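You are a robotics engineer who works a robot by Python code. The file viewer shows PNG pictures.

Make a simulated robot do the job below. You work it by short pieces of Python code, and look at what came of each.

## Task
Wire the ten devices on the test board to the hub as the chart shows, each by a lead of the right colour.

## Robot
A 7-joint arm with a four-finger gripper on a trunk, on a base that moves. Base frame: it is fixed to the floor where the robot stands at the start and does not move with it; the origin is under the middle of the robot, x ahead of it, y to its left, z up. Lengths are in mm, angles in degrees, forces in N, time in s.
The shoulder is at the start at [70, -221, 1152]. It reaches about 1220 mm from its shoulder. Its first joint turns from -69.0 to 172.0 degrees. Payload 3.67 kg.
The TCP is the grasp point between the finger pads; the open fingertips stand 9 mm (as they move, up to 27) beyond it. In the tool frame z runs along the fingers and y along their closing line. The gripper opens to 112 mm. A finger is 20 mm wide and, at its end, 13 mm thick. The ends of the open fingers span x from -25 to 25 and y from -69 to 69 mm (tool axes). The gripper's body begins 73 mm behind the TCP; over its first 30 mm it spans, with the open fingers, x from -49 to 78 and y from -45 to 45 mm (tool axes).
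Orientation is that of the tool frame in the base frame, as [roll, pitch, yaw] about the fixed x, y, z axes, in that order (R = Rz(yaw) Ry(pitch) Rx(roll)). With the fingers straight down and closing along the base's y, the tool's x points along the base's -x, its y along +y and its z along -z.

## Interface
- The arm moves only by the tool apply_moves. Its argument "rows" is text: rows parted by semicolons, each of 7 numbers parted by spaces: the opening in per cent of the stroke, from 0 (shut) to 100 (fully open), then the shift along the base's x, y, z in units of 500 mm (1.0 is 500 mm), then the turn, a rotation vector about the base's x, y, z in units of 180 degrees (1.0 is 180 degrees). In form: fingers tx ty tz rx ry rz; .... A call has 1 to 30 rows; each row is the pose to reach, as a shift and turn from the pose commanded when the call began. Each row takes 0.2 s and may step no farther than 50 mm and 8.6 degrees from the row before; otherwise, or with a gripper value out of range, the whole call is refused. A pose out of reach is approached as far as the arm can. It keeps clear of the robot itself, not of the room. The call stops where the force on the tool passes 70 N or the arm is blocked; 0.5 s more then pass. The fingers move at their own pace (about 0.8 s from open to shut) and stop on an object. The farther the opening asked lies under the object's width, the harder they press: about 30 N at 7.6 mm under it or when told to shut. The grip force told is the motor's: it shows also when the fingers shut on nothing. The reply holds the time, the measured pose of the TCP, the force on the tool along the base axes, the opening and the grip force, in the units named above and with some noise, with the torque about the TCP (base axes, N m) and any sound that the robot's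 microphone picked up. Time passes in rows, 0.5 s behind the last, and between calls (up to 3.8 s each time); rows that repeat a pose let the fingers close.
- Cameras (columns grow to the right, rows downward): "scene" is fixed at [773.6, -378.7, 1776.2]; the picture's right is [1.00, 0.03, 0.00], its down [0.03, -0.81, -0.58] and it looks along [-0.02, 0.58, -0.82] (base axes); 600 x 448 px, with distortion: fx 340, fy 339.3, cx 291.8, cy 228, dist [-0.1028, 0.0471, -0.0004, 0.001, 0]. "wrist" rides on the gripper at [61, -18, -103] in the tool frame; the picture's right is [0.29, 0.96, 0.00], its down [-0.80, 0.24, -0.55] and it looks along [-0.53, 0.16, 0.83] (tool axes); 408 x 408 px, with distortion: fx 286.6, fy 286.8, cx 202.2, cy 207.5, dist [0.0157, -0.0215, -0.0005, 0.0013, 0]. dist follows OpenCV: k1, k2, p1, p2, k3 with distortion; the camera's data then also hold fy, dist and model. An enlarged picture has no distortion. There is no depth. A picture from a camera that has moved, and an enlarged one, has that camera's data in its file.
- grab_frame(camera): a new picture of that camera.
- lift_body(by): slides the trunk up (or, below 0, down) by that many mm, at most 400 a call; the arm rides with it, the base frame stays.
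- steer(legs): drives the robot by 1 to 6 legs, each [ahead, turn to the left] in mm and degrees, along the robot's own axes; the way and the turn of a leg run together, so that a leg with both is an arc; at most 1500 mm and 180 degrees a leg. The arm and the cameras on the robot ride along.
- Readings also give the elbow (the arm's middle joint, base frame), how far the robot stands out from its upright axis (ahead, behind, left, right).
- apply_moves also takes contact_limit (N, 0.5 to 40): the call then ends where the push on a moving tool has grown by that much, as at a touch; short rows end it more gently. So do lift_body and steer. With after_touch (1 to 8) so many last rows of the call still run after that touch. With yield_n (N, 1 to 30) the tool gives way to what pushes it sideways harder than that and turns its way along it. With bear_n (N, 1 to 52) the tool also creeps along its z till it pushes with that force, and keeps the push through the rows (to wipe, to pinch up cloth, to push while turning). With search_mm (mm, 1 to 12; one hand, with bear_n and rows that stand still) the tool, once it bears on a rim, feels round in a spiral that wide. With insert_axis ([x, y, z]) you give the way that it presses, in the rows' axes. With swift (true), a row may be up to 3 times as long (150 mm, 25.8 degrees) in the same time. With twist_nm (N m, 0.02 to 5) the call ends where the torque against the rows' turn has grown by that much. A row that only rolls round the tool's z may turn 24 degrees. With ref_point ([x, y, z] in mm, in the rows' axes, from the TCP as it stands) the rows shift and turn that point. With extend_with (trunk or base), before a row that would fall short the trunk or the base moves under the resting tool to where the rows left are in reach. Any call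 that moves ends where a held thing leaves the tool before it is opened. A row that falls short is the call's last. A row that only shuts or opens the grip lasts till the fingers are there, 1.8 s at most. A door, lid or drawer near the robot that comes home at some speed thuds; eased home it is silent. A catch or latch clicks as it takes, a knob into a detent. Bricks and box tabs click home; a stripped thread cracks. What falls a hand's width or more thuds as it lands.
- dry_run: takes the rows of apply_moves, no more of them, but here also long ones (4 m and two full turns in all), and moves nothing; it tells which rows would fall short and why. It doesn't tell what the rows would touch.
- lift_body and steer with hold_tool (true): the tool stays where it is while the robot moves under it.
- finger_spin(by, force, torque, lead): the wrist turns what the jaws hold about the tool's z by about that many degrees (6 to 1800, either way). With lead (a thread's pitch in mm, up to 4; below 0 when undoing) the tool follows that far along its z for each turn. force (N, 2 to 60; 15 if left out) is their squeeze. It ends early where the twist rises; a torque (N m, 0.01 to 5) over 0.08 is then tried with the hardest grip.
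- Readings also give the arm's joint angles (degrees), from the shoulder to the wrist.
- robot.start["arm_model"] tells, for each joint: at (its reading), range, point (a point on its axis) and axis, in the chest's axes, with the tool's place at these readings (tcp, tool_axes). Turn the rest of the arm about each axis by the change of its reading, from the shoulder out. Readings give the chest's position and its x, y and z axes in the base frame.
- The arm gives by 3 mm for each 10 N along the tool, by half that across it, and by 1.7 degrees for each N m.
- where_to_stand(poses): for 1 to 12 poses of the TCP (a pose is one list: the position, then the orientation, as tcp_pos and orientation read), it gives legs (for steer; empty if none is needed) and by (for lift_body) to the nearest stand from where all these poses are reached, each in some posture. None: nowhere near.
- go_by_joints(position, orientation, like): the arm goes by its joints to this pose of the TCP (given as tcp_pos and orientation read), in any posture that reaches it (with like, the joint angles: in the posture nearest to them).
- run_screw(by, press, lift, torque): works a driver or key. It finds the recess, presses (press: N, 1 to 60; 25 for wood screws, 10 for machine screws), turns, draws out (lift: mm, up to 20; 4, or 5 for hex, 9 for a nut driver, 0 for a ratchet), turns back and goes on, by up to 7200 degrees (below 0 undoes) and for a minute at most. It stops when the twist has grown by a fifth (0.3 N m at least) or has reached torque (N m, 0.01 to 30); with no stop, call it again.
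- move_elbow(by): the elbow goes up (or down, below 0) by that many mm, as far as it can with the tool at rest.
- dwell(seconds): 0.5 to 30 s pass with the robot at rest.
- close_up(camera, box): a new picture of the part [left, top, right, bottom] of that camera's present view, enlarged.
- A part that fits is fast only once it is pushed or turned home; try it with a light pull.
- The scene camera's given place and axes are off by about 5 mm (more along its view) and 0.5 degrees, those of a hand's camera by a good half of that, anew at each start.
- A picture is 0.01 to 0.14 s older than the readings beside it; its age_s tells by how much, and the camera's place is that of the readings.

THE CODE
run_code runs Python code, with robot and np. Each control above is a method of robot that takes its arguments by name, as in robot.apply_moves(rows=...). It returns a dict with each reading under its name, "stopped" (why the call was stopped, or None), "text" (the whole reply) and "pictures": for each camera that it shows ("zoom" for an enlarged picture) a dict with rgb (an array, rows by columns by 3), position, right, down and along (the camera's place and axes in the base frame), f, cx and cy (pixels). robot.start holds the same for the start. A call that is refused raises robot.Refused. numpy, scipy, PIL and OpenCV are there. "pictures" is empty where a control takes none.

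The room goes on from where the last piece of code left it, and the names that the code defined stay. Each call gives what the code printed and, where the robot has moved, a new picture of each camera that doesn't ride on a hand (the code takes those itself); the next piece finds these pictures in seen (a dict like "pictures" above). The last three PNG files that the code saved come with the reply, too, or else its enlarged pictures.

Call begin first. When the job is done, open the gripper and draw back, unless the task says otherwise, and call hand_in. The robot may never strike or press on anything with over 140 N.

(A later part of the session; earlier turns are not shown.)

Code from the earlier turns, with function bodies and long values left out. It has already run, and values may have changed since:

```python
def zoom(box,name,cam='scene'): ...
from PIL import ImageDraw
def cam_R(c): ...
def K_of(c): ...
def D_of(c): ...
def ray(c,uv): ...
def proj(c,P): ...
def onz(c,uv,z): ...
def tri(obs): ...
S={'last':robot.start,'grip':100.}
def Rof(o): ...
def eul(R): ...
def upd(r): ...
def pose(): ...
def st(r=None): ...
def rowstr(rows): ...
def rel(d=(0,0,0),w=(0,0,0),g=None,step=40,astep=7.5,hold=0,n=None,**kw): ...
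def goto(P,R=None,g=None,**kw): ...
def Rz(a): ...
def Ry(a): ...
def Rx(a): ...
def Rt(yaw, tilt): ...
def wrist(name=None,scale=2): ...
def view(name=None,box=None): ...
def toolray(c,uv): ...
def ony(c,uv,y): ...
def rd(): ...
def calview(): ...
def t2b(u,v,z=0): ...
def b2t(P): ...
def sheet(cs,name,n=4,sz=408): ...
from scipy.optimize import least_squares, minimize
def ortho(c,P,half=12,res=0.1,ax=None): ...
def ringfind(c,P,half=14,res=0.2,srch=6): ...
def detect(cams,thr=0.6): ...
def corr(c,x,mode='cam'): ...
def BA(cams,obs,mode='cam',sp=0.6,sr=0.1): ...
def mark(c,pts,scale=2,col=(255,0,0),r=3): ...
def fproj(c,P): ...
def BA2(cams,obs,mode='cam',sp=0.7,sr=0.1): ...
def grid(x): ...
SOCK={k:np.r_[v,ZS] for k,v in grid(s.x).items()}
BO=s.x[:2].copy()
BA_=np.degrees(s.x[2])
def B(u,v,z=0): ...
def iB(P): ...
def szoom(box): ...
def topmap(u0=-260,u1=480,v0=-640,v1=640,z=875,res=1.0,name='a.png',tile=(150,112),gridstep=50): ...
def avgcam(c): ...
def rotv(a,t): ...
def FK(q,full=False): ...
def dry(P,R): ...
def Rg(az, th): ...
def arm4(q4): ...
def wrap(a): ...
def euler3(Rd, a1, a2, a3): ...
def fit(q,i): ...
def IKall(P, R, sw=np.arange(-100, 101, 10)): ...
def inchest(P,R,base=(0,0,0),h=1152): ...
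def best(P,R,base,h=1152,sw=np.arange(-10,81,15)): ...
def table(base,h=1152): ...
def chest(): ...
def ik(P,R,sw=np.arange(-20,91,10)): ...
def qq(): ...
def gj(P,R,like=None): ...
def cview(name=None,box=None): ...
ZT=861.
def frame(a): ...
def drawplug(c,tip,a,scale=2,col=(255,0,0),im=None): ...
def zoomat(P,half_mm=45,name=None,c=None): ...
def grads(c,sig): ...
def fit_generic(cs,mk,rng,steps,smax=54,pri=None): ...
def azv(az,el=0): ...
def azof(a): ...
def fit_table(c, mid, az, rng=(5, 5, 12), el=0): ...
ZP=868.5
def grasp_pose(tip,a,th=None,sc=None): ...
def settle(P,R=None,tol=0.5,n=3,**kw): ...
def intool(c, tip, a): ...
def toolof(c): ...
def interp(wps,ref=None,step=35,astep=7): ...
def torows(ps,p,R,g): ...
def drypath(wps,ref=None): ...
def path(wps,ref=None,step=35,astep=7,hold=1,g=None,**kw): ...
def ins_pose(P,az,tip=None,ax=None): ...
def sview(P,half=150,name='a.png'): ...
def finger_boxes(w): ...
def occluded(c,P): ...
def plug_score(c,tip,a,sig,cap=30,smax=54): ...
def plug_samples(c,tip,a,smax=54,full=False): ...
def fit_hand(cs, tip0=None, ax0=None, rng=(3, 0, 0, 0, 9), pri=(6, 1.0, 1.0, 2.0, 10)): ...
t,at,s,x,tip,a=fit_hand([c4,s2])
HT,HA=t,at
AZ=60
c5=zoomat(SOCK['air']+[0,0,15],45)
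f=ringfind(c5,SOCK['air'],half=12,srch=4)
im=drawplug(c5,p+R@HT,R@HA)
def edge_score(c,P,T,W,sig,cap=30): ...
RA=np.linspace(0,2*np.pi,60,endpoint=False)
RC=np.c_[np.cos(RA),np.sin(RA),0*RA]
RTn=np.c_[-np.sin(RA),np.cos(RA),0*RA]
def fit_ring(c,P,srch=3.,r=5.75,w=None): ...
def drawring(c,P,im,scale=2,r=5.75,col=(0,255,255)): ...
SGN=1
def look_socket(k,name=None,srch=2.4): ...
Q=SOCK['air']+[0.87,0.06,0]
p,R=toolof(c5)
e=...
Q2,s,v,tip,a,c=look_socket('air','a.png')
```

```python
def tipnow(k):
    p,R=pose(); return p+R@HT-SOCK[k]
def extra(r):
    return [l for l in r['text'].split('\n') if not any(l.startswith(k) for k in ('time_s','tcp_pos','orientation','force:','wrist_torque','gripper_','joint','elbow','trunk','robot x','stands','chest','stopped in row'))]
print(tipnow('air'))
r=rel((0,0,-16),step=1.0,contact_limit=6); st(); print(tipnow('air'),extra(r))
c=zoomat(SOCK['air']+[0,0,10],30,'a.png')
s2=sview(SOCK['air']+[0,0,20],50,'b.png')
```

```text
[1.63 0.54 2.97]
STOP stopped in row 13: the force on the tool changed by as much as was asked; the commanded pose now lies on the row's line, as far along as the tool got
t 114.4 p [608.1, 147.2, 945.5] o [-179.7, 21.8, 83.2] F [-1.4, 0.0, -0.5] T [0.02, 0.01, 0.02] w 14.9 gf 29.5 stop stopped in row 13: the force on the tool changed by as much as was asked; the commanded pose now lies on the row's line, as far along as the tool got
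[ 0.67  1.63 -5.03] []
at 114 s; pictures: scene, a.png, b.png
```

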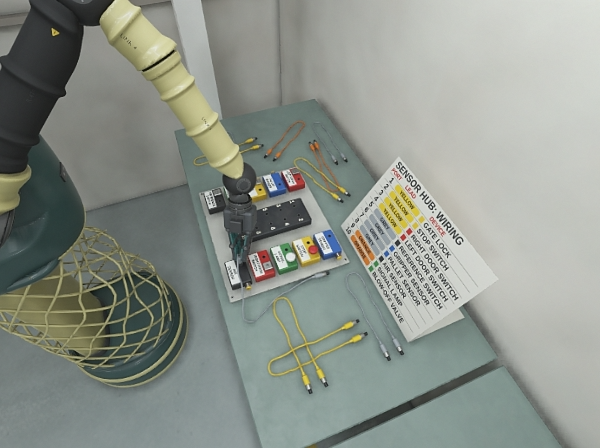

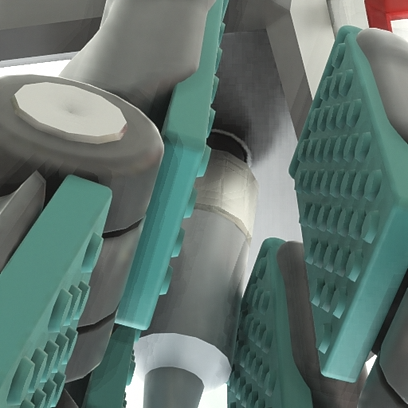

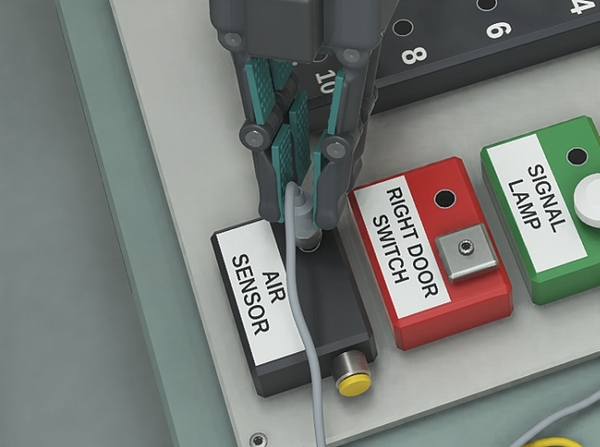

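```python
for i in range(4):
    r=rel((0,0,-3),step=1.0,hold=2); st(); print(tipnow('air'),extra(r))
    if r['force'][2]>18: break
c=zoomat(SOCK['air']+[0,0,10],35)
t,at,s,x,tip,a=fit_hand(c,HT,HA); print(t,s,x,tip-SOCK['air']); drawplug(c,tip,a).save('a.png')
s2=sview(SOCK['air']+[0,0,20],50,'b.png')
```

```text
t 115.5 p [607.8, 147.5, 945.3] o [179.9, 22.2, 83.1] F [1.7, -0.7, 6.0] T [-0.14, -0.08, 0.07] w 14.9 gf 30.5 stop None
[ 0.67  1.55 -5.05] ['mean force: [0.67, 0.23, 6.26]']
t 116.6 p [608.3, 146.8, 942.9] o [-179.9, 22.5, 83.1] F [0.2, 0.7, 10.4] T [-0.26, 0.04, 0.03] w 14.9 gf 29.7 stop None
[ 0.94  0.61 -7.32] ['mean force: [0.05, 0.14, 10.65]']
t 117.7 p [608.5, 146.7, 940.3] o [179.9, 22.3, 83.1] F [0.7, 0.4, 8.2] T [-0.25, -0.05, 0.02] w 14.9 gf 29.6 stop None
[  1.36   0.66 -10.01] ['mean force: [0.77, -0.39, 9.01]', 'heard: snap']
t 118.8 p [607.9, 146.7, 938.1] o [179.8, 22.5, 83.1] F [1.6, -1.3, 13.1] T [-0.28, 0.01, 0.03] w 14.9 gf 29.5 stop None
[  0.83   0.48 -12.11] ['mean force: [1.69, -0.88, 13.41]']
[-4.93  0.15 54.63] 0.33019634281265314 [-0.64  0.73 -0.1   0.34 -0.46] [ 0.08  0.55 -9.97]
at 119 s; pictures: scene, a.png, b.png
```

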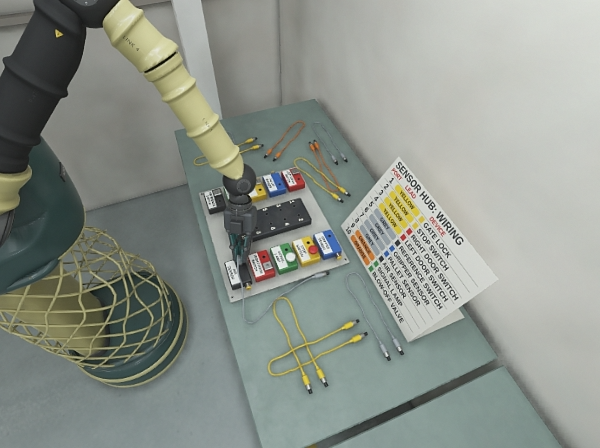

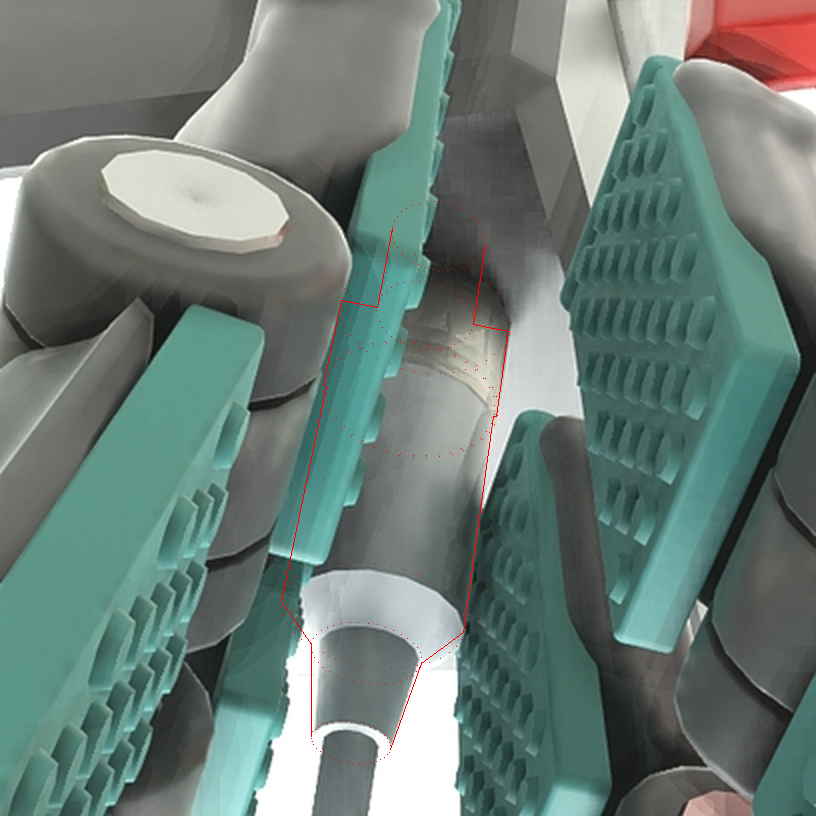

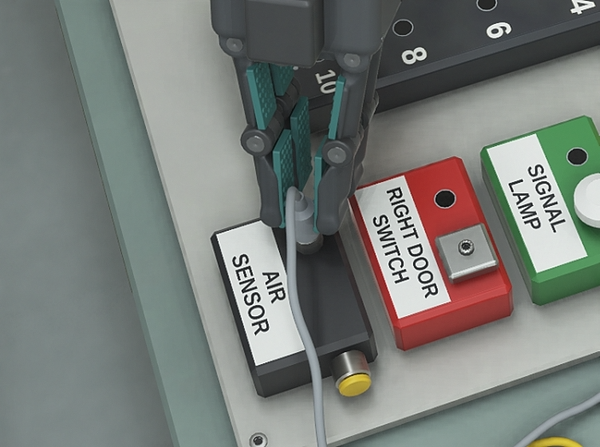

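```python
r=rel((0,0,-2),step=1.0,hold=2); st(); print(tipnow('air'),extra(r))
for i in range(4):
    r=rel((0,0,2.5),step=1.0,hold=2); st(); print(tipnow('air'),extra(r))
    if r['mean force'][2]<-3: break
c=zoomat(SOCK['air']+[0,0,10],35)
t,at,s,x,tip,a=fit_hand(c,HT,HA); print(t,s,x,tip-SOCK['air'])
```

```text
t 119.7 p [607.9, 146.8, 938.0] o [179.8, 22.7, 83.1] F [2.4, -0.4, 18.7] T [-0.45, 0.04, 0.05] w 14.9 gf 29.2 stop None
[  0.81   0.41 -12.12] ['mean force: [1.89, -1.54, 17.7]']
t 120.8 p [608.0, 146.7, 938.0] o [-179.9, 22.5, 83.1] F [-0.9, -1.5, 13.9] T [-0.32, 0.07, 0.03] w 14.9 gf 30.0 stop None
[  0.64   0.51 -12.22] ['mean force: [-0.21, -1.29, 13.27]']
t 121.9 p [607.9, 146.5, 938.1] o [180.0, 22.3, 83.1] F [1.2, -1.1, 7.6] T [-0.18, -0.01, 0.0] w 14.9 gf 29.5 stop None
[  0.66   0.47 -12.21] ['mean force: [1.61, -0.61, 7.71]']
t 123.0 p [607.9, 146.2, 938.3] o [-180.0, 22.0, 83.1] F [2.2, -0.7, 0.5] T [0.0, -0.1, 0.01] w 14.9 gf 29.6 stop None
[  0.69   0.43 -12.14] ['mean force: [2.55, -0.12, 0.16]']
t 124.1 p [607.8, 146.2, 938.4] o [-179.9, 21.8, 83.3] F [3.0, -1.7, -4.6] T [0.06, -0.14, 0.04] w 14.9 gf 29.6 stop None
[  0.6    0.6  -12.13] ['mean force: [3.49, -1.59, -4.81]']
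[-4.96  0.12 54.77] 0.32160795431212397 [-0.52  0.54 -0.09  0.41 -0.27] [  0.46   0.12 -10.14]
at 124 s; pictures: scene, 214_zoom.png
```

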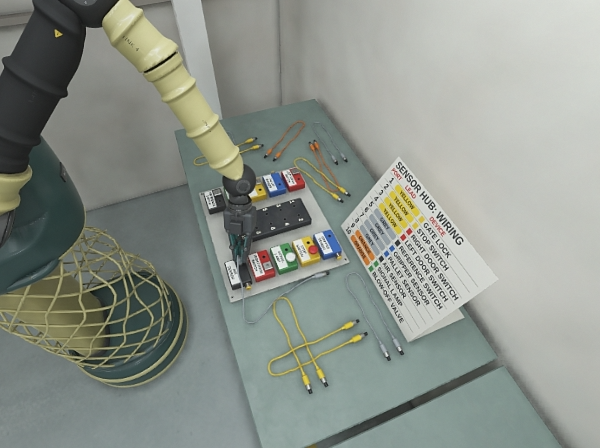

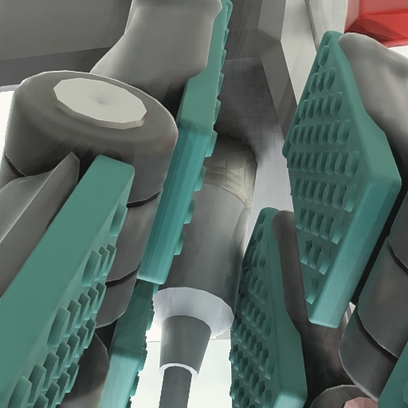

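```python
rel((0,0,-2),step=1)
r=rel(g=24,hold=3); st()
p,R=pose(); r=path([(p-R[:,2]*40+[0,0,10],R),(p-R[:,2]*60+[0,0,80],R)],step=15); st()
c=cview('a.png')
s1=sview(B(-30,-230,900),200,'b.png')
```

```text
t 126.2 p [607.9, 146.6, 940.2] o [-179.9, 22.1, 83.2] F [0.3, -0.9, -0.9] T [0.0, 0.03, 0.0] w 26.7 gf 0.1 stop None
t 129.0 p [610.6, 167.5, 1075.4] o [-179.4, 21.9, 83.0] F [0.1, -0.6, -1.3] T [0.01, -0.02, 0.02] w 26.4 gf 0.0 stop None
at 129 s; pictures: scene, a.png, b.png
```

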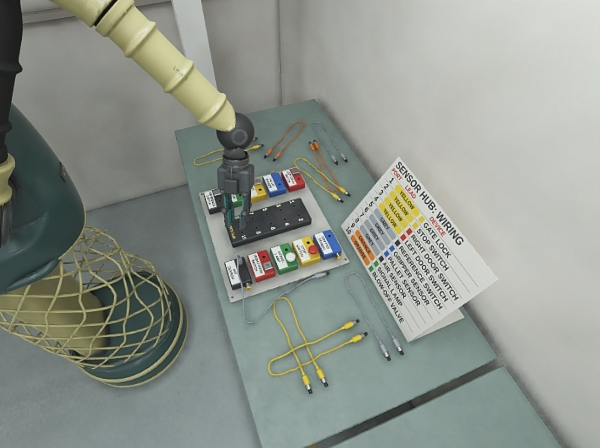

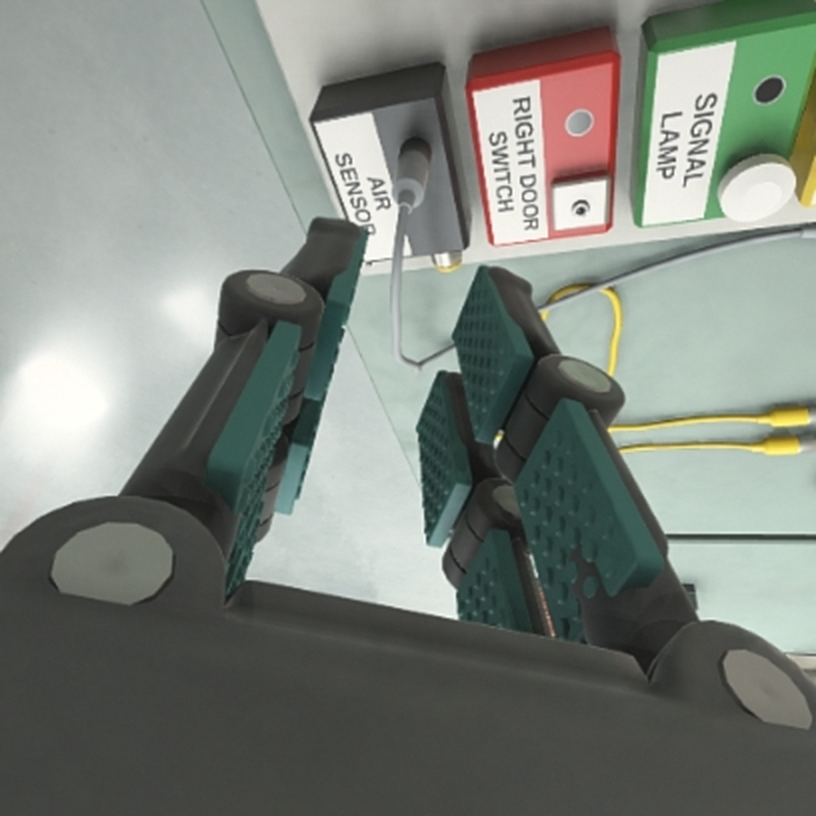

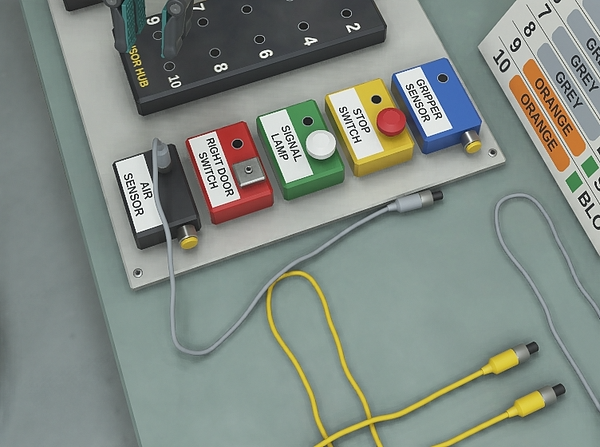

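```python
DONE={'air':'grey'}
def boxpts(lo,hi,d=6):
    g=[np.linspace(l,h,max(2,int(np.ceil((h-l)/d))+1)) for l,h in zip(lo,hi)]
    X=np.stack(np.meshgrid(*g,indexing='ij'),-1).reshape(-1,3)
    m=((X==np.array(lo))|(X==np.array(hi))).any(1); return X[m]
def grip_pts(w):
    P=[];L=[]
    def add(n,X): P.append(X); L.extend([n]*len(X))
    for x0,x1 in((5,25),(-25,-5)):
        for s in(1,-1):
            y=sorted((s*w/2,s*(w/2+13))); add('tip',boxpts((x0,y[0],-8),(x1,y[1],26.5),4))
            y=sorted((s*w/2,s*(w/2+22))); add('knuckle',boxpts((x0-1,y[0],-30),(x1+1,y[1],-8),5))
            y=sorted((s*(w/2+5),s*max(38,w/2+20))); add('prox',boxpts((x0,y[0],-75),(x1,y[1],-30)))
    add('body',boxpts((-28,-45,-140),(28,45,-73),8)); add('box',boxpts((-49,-22,-122),(-28,22,-78),7))
    add('cam',boxpts((48,-38,-125),(87,2,-95),7)); add('cam',boxpts((55,-36,-95),(78,0,-86),7))
    t=np.linspace(0,2*np.pi,24,endpoint=False)
    add('wrist',np.array([[48*np.cos(a),48*np.sin(a),z] for a in t for z in np.arange(-275,-135,10)]))
    return np.vstack(P),np.array(L)
def obstacles(skip=()):
    O=[('plate',(-194,-222,800),(183,222,868)),('hub',(-143,-57,800),(127,57,901))]
    for i in range(5):
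        for s in(1,-1):
            u=-132+72*i; v=sorted((s*112,s*198)); O.append(('dev',(u-47,v[0],800),(u+15,v[1],901)))
    O+=[('lamp',(-5,-184,800),(27,-152,918)),('button',(68,-184,800),(100,-152,918)),('nose',(-146,-214,800),(-126,-198,895)),('nose',(143,-214,800),(163,-198,895)),('nose',(70,198,800),(90,214,895)),('key',(-78,-180,800),(-48,-152,907))]
    for i in (0,1,2,4): O.append(('key',(-150+72*i,152,800),(-120+72*i,195,907)))
    for k in DONE:
        if k in skip: continue
        u,v,_=iB(SOCK[k]); O.append(('plug '+k,(u-7.5,v-7.5,800),(u+7.5,v+7.5,936))); O.append(('plugtop '+k,(u-4,v-4,800),(u+4,v+4,952)))
    return O
def clearance(P,R,w=26,skip=(),tips_on_table=True,top=3):
    X,L=grip_pts(w); Q=((X@R.T+P)-np.r_[BO,0])@Rz(BA_); res={}
    for n,lo,hi in obstacles(skip):
        d=np.maximum(np.array(lo)-Q,Q-np.array(hi)); dd=np.linalg.norm(np.maximum(d,0),axis=1)+np.minimum(d.max(1),0); i=dd.argmin()
        if dd[i]<res.get(n,(1e9,))[0]: res[n]=(dd[i],L[i])
    m=(L!='tip') if tips_on_table else np.ones(len(L),bool); i=np.where(m)[0][Q[m,2].argmin()]; res['table']=(Q[i,2]-ZT,L[i])
    # chart: tent u 218..410, v -512..-88, apex ~300 high ; wall at u=440
    du=(np.abs(Q[:,0]-314)-96*(1-(Q[:,2]-ZT)/310))*0.95; dv=np.maximum(-515-Q[:,1],Q[:,1]+85); dz=Q[:,2]-ZT-310
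    d=np.c_[du,dv,dz]; dd=np.linalg.norm(np.maximum(d,0),axis=1)+np.minimum(d.max(1),0); i=dd.argmin(); res['chart']=(dd[i],L[i])
    i=Q[:,0].argmax(); res['wall']=(435-Q[i,0],L[i])
    return sorted([(round(float(v[0]),1),k,str(v[1])) for k,v in res.items()])[:top]
def pathclear(wps,ref=None,w=26,skip=()):
    return min(clearance(P,R,w,skip)[0] for P,R in interp(wps,ref,30,10))
wps=[(B(60,-240,1010),Rg(180,90))]
print(drypath(wps),pathclear(wps))
path(wps,g=30); st(); print(qq())
c=cview('a.png')
M=topmap(-230,230,-420,-80,z=ZP,res=0.5,name='b.png',tile=(110,82))
```

```text
every row is in reach (71.1, 'lamp', 'tip')
t 133.2 p [823.5, 96.7, 1009.5] o [179.8, -0.1, -157.4] F [-0.5, 0.3, -0.4] T [-0.01, 0.02, 0.0] w 33.2 gf 0.0 stop None
[136.1  36.4   9.   92.  -43.2 -50.3  14.4]
at 133 s; pictures: scene, a.png, b.png
```

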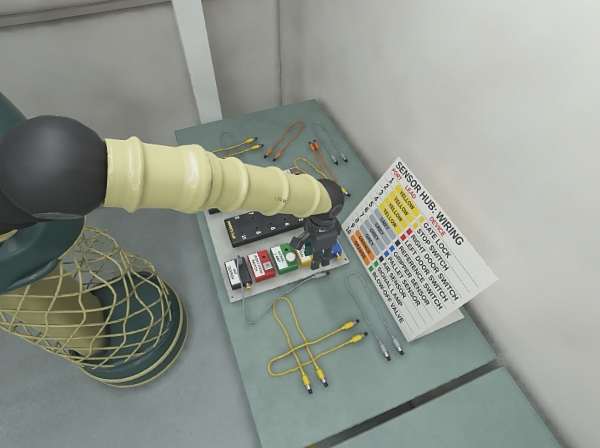

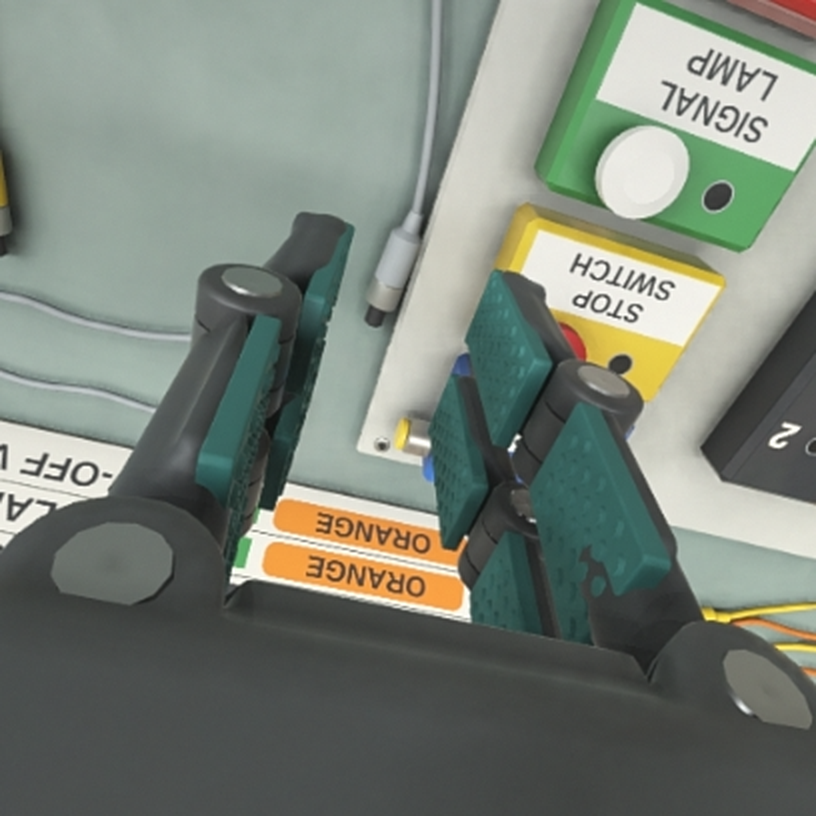

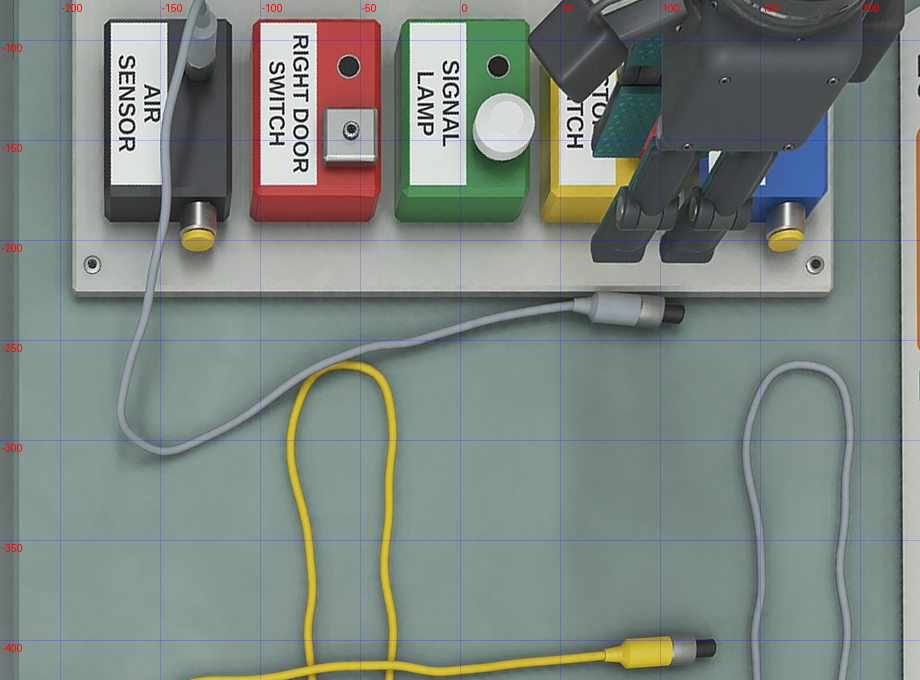

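```python
cw=zoomat(B(130,-222,866),70,'a.png',c=c)
cs=sview(B(150,-222,866),45,'b.png')
cz=zoomat(B(85,-235,ZP),40,c=c)
tip,a,s,x=fit_table(cz,B(86,-235,ZP),-5); print(iB(tip),azof(a),s); drawplug(cz,tip,a).save('c.png')
print(fproj(cw,B(177,-211,866)),fproj(cs,B(177,-211,866)))
```

```text
[ 110.31 -235.42  868.5 ] -5.150490966413685 0.4646450854998749
[[197.9  317.11]] [[334.76 188.39]]
at 133 s; pictures: a.png, b.png, c.png
```

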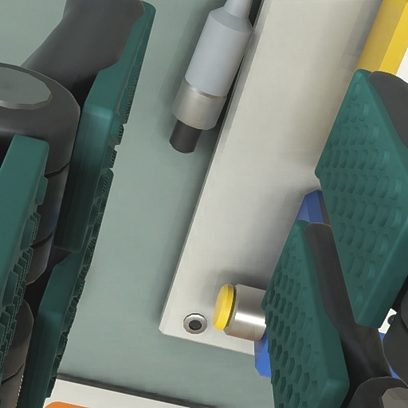

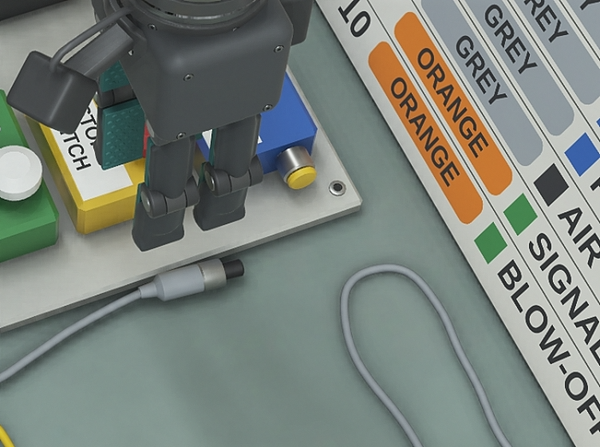

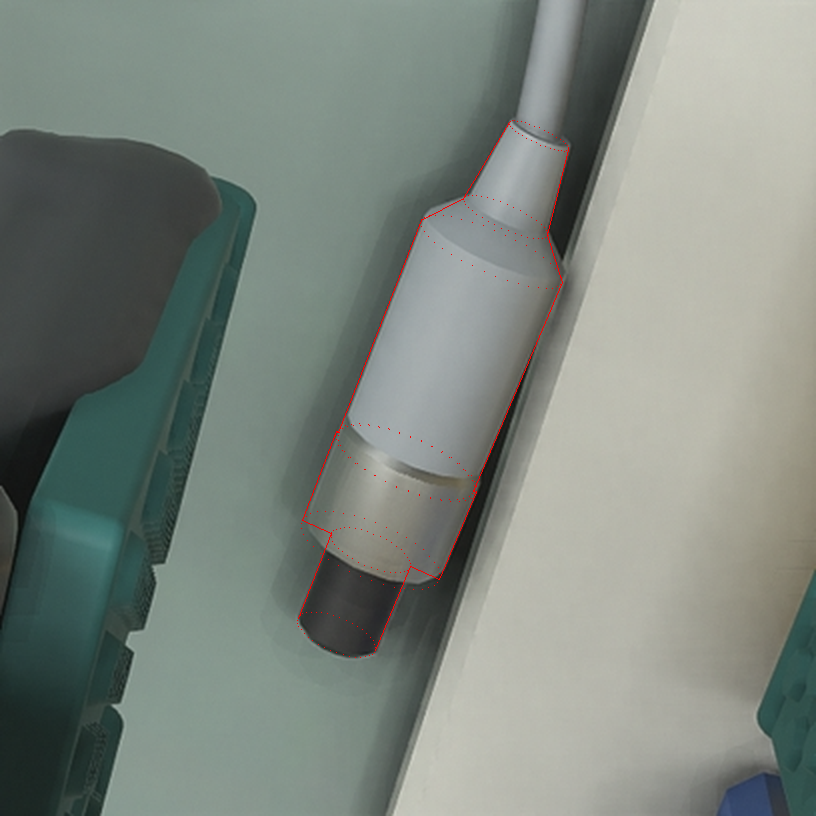

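```python
def vpose(tip,a,flip=True,s=26.):
    R=Rg(azof(a)+(180 if flip else 0),90); P=tip-a*s; P[2]=ZT+26.5; return P,R
P,R=vpose(tip,a); P=P+B(0,-1,0)-B(0,0,0)
print(clearance(P+[0,0,7],R,26))
rel(g=23,hold=2)
path([(P+[0,0,50],R)],step=25); settle(P+[0,0,20],R,tol=1); st()
r=rel((0,0,-22),step=1.5,contact_limit=3); st(); print(pose()[0]-P)
c=cview('a.png')
```

```text
[(-0.0, 'plate', 'tip'), (1.5, 'dev', 'knuckle'), (12.3, 'button', 'prox')]
t 137.6 p [843.7, 110.8, 908.3] o [-180.0, 0.1, -162.5] F [0.1, -0.7, 1.1] T [0.0, 0.0, -0.01] w 25.7 gf 0.0 stop None
STOP stopped in row 12: the force on the tool changed by as much as was asked; the commanded pose now lies on the row's line, as far along as the tool got
t 140.5 p [844.1, 111.2, 898.5] o [179.9, 0.1, -162.5] F [-0.5, 0.7, 1.7] T [0.0, 0.06, 0.02] w 25.7 gf 0.0 stop stopped in row 12: the force on the tool changed by as much as was asked; the commanded pose now lies on the row's line, as far along as the tool got
[ 0.45  1.   11.  ]
at 140 s; pictures: scene, a.png
```

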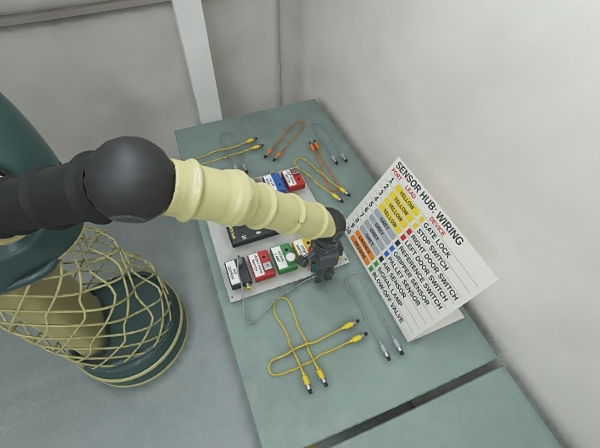

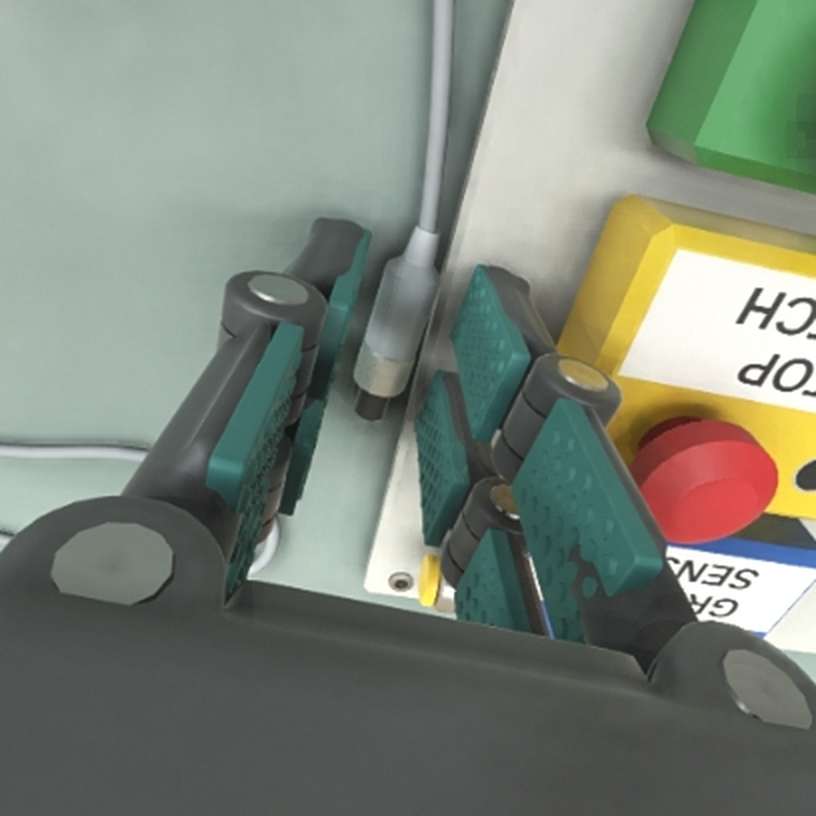

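```python
P_,e=tri([(cw,(195,324)),(cs,(337.5,187))]); print(iB(P_),e)
P_,e=tri([(cw,(161,332)),(cs,(361,203))]); print(iB(P_),e)
s2=sview(B(85,-225,880),50,'a.png')
```

```text
[ 177.79 -211.98  869.15] [0.35, 0.35]
[ 186.59 -223.21  866.31] [0.94, 0.94]
at 140 s; pictures: a.png
```

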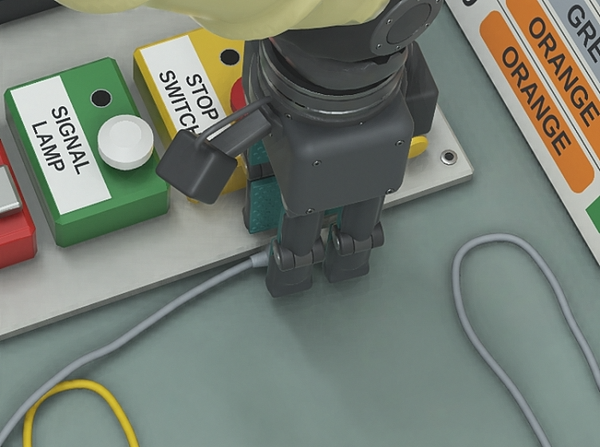

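```python
def dB(u,v,z=0): return Rz(BA_)@np.array([u,v,z],float)
rel((0,0,0.5))
r=rel(dB(0,-24,0),step=2,contact_limit=5); st()
c=cview('a.png'); print(iB(pose()[0]))
```

```text
t 144.2 p [854.2, 89.0, 896.3] o [179.9, 0.1, -162.5] F [-0.4, 0.8, 1.6] T [0.05, 0.05, -0.01] w 25.7 gf 0.2 stop None
[  85.94 -257.72  896.3 ]
at 144 s; pictures: scene, a.png
```

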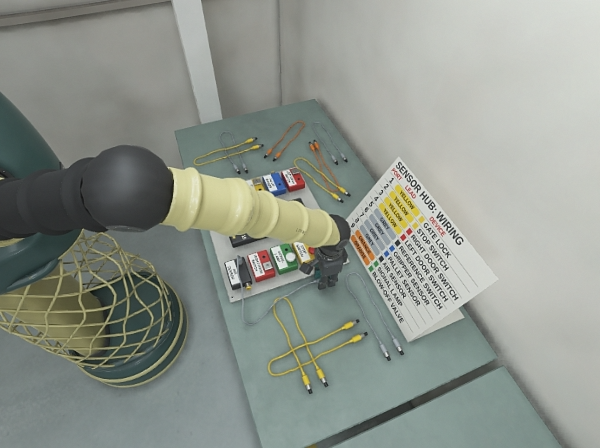

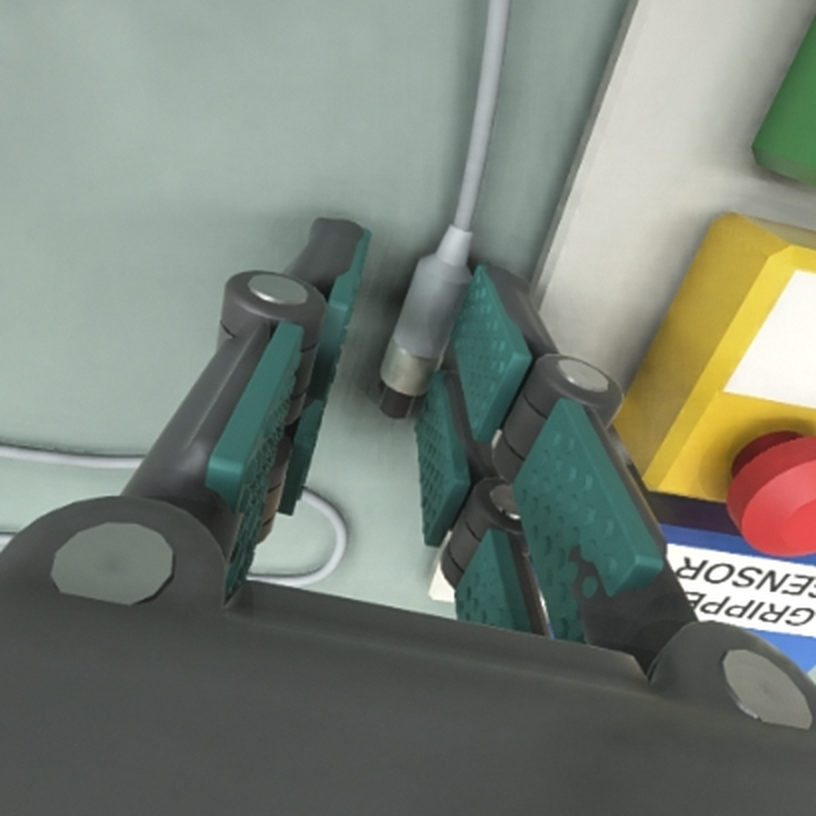

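```python
r=rel((0,0,-14),step=1.5,contact_limit=3); st()
rel((0,0,1)); rel(g=0,hold=4); st()
p,R=pose(); R2=Rz(-10)@R
path([(p+[0,0,8],R),(p+dB(-25,-55,8),R2)],step=12); st()
r=rel((0,0,-12),step=1.5,contact_limit=3); st()
rel((0,0,0.5)); rel(g=26,hold=4); c=cview('a.png')
rel((0,0,60),step=15); rd(); c=cview('b.png'); print(iB(pose()[0]))
```

```text
STOP stopped in row 3: the force on the tool changed by as much as was asked; the commanded pose now lies on the row's line, as far along as the tool got
t 145.4 p [853.6, 88.5, 895.4] o [-180.0, 0.1, -162.5] F [-0.6, 0.2, 0.4] T [-0.01, 0.01, -0.03] w 25.7 gf 0.0 stop stopped in row 3: the force on the tool changed by as much as was asked; the commanded pose now lies on the row's line, as far along as the tool got
t 147.3 p [852.8, 90.2, 900.2] o [-179.9, 0.0, -162.0] F [-1.3, 0.3, 4.4] T [-0.01, 0.04, 0.03] w 0.2 gf 22.2 stop None
STOP stopped in row 3: the held thing left the tool; the commanded pose is now the measured one
t 148.2 p [853.9, 88.5, 903.3] o [-180.0, -0.1, -162.1] F [-0.3, 0.1, -0.5] T [0.02, 0.0, 0.01] w 0.2 gf 24.8 stop stopped in row 3: the held thing left the tool; the commanded pose is now the measured one
STOP stopped in row 4: the force on the tool changed by as much as was asked; the commanded pose now lies on the row's line, as far along as the tool got
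t 149.6 p [853.4, 88.0, 900.4] o [179.9, 0.0, -162.1] F [1.0, -0.7, -0.2] T [0.02, -0.02, -0.01] w 0.2 gf 24.0 stop stopped in row 4: the force on the tool changed by as much as was asked; the commanded pose now lies on the row's line, as far along as the tool got
[  83.6 -257.6  961.7]
at 154 s; pictures: scene, a.png, b.png
```

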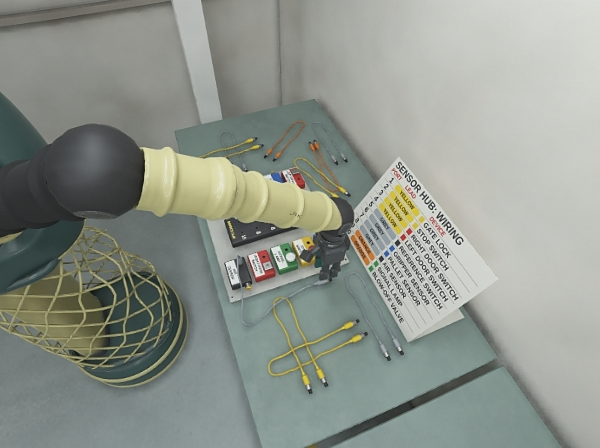

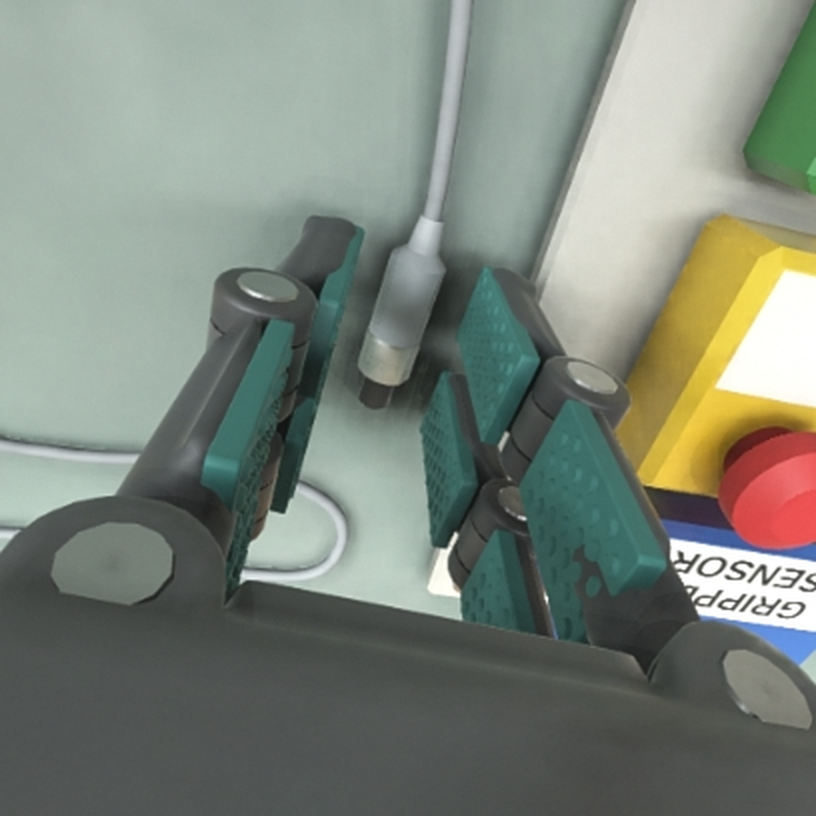

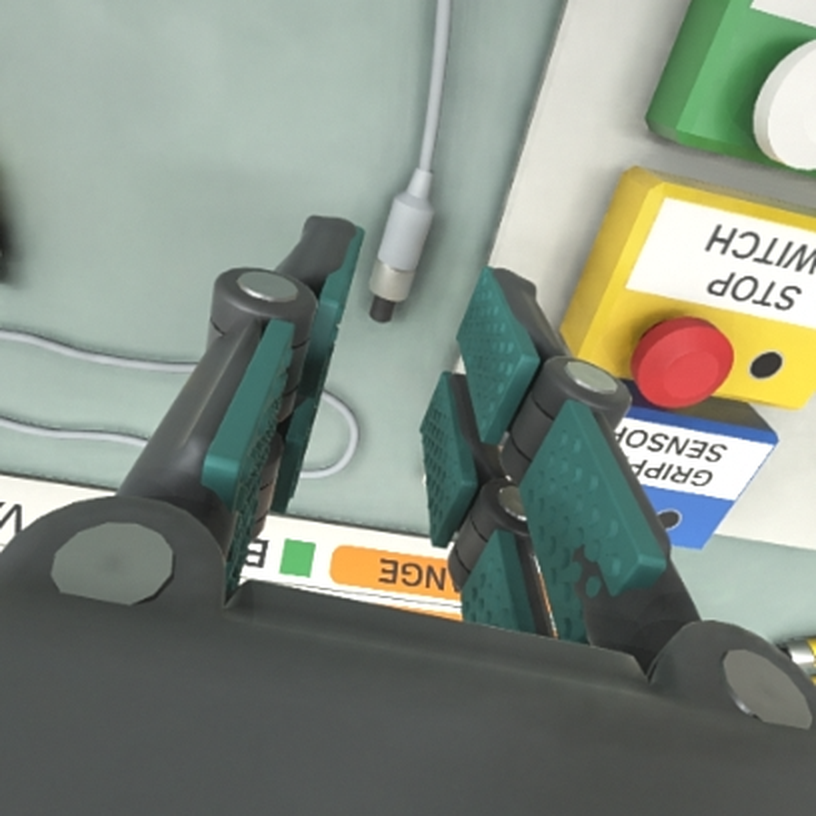

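```python
class Abort(Exception): pass
def find_table(mid,az,rng=(6,6,12),name=None):
    c=zoomat(mid,42); tip,a,s,x=fit_table(c,np.array(mid),az,rng)
    if name: drawplug(c,tip,a).save(name)
    print('  plug',iB(tip)[:2],'az %.1f score %.2f'%(azof(a),s),x)
    if s<0.33: raise Abort('poor fit')
    return tip,a
def touch_down(P,tol=2.0,limit=3):
    h=pose()[0][2]-P[2]
    r=rel((0,0,-(h+5)),step=1.5,contact_limit=limit); e=pose()[0]-P; print('  touch',e,bool(r['stopped']))
    if e[2]>tol or not r['stopped']: raise Abort('touch height')
def close_on():
    r=rel(g=0,hold=4); print('  grip',r['gripper_width'],r['gripper_force'])
    if not 12.5<r['gripper_width']<17: raise Abort('grip')
def vgrasp(mid,az,flip=True,g=28,s=26.,rng=(6,6,12)):
    a=azv(az); tip=np.array(mid)+a*25; P,R=vpose(tip,a,flip,s)
    path([(P+[0,0,45],R)],g=g,step=25,hold=2)
    tip,a=find_table(mid,az,rng,'a.png'); P,R=vpose(tip,a,flip,s); print('  clear',clearance(P,R,g*1.12))
    settle(P+[0,0,20],R,tol=1,n=2); settle(P+[0,0,8],R,tol=1,n=2,step=4)
    touch_down(P); rel((0,0,0.7)); close_on()
def vplace(mid,az,flip=True,lift=10,via=(),s=26.,g=28):
    a=azv(az); P,R=vpose(np.array(mid)+a*25,a,flip,s); p,R0=pose()
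    path([(p+[0,0,lift],R0)]+list(via)+[(P+[0,0,lift],R)],step=15,astep=6)
    if lift>10: path([(P+[0,0,8],R)],step=10)
    touch_down(P,3.); rel((0,0,0.3)); rel(g=g,hold=4); rel((0,0,45),step=15,hold=2)
vgrasp(B(80,-257,ZP),-5)
vplace(B(65,-305,ZP),-5)
tip,a=find_table(B(65,-305,ZP),-5,name='b.png'); c=cview('c.png')
```

```text
plug [ 108.13 -259.18] az -5.2 score 0.48 [ 3.22  0.37 -0.21]
  clear [(4.0, 'plate', 'tip'), (18.9, 'dev', 'knuckle'), (32.4, 'nose', 'knuckle')]
STOP stopped in row 8: the force on the tool changed by as much as was asked; the commanded pose now lies on the row's line, as far along as the tool got
  touch [ 1.65 -0.1   0.5 ] True
  grip 14.9 30.0
STOP stopped in row 7: the force on the tool changed by as much as was asked; the commanded pose now lies on the row's line, as far along as the tool got
  touch [1.86 0.61 1.1 ] True
  plug [  85.03 -318.08] az -18.9 score 0.47 [ -3.17  -5.29 -13.87]
at 169 s; pictures: scene, a.png, b.png, c.png
```

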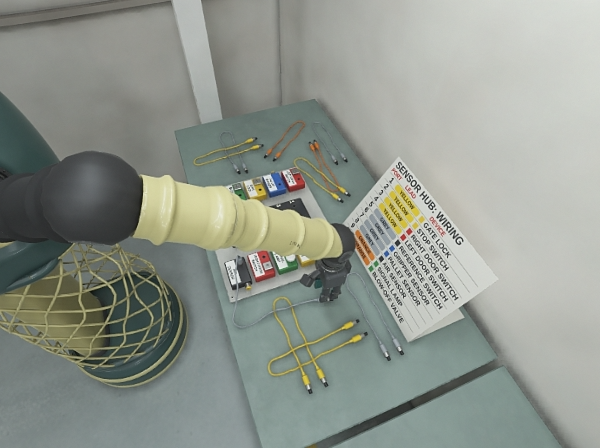

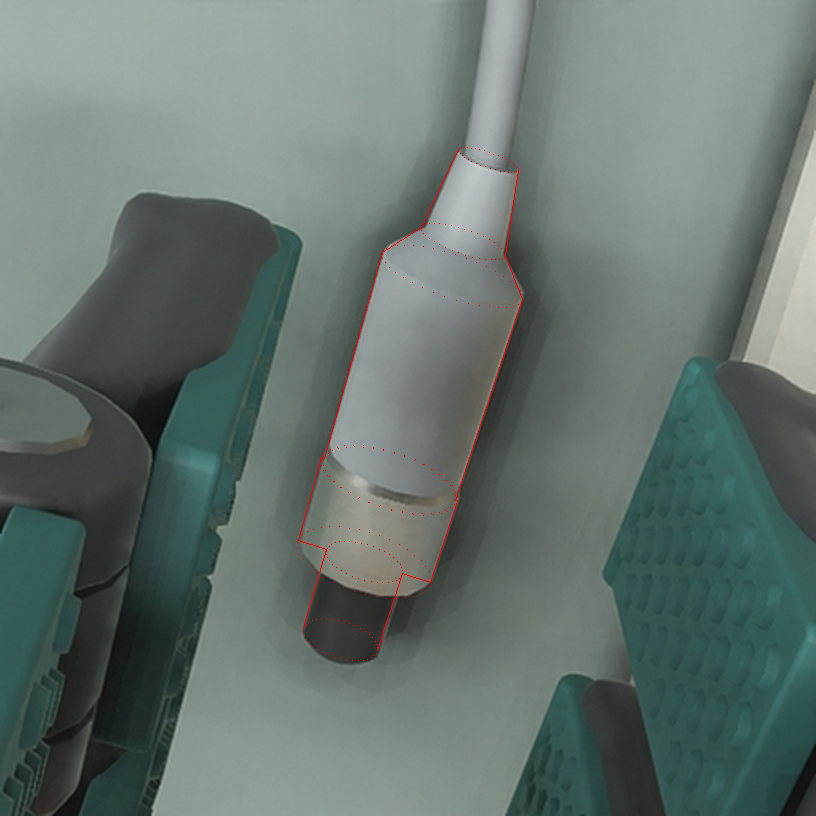

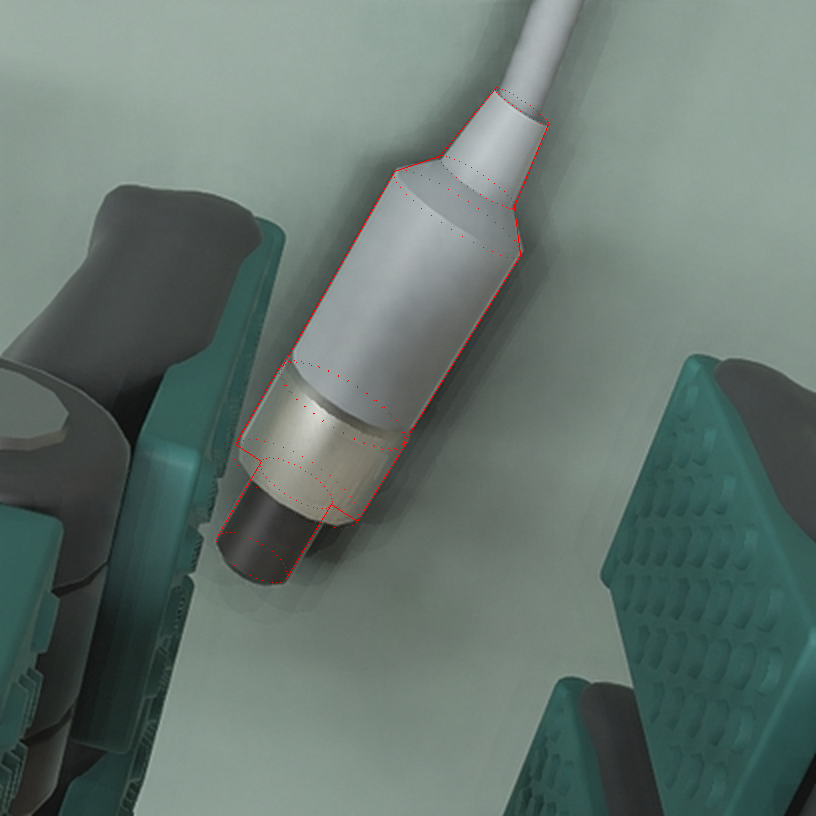

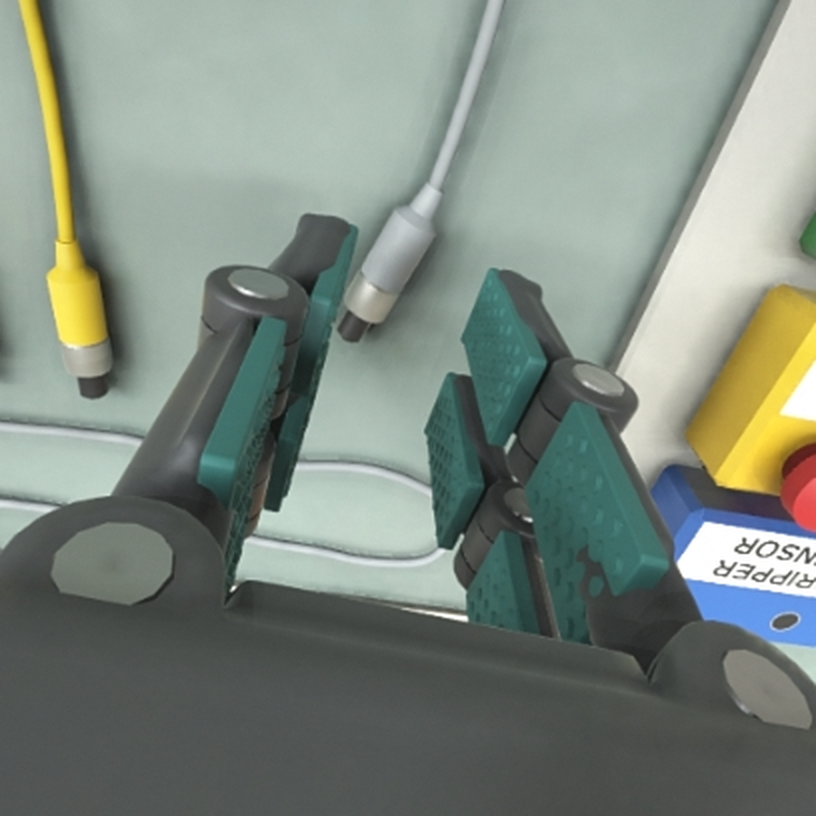

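```python
_rel=rel
def rel(*a,**k):
    import io,contextlib
    with contextlib.redirect_stdout(io.StringIO()): r=_rel(*a,**k)
    if r['stopped'] and 'contact_limit' not in k: print('STOP',r['stopped'])
    h=[l for l in r['text'].split('\n') if l.startswith('heard')]
    if h: print('  ',h)
    return r
for az in (-19,-12,-5):
    a_=azv(az); P,R=grasp_pose(tip-a*30+a_*30,a_); print(az,clearance(P,R,31),[(int(o[0]),int(o[1]),o[2].round().astype(int).tolist()) for o in ik(P,R)][:2])
    wps=[(pose()[0]+[0,0,80],None),(P+[0,0,110],R),(P,R)]; print(drypath(wps))
print(qq())
```

```text
-19 [(12.0, 'table', 'knuckle'), (25.1, 'dev', 'body'), (27.9, 'nose', 'wrist')] [(29, 40, [122, 55, 10, 115, -6, 61, 141]), (29, 50, [118, 63, 20, 115, -6, 61, 131])]
every row is in reach
-12 [(12.0, 'table', 'knuckle'), (35.5, 'plate', 'body'), (38.8, 'dev', 'body')] [(29, 40, [124, 57, 8, 114, -14, 55, 142]), (29, 50, [120, 65, 17, 114, -13, 53, 132])]
every row is in reach
-5 [(12.0, 'table', 'knuckle'), (43.1, 'plate', 'body'), (52.8, 'nose', 'body')] [(30, 50, [123, 67, 14, 113, -21, 46, 133]), (30, 60, [114, 75, 29, 113, -17, 43, 122])]
every row is in reach
[129.5  38.4   5.8  86.7 -40.7 -46.1  11.5]
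at 169 s; pictures: scene
```

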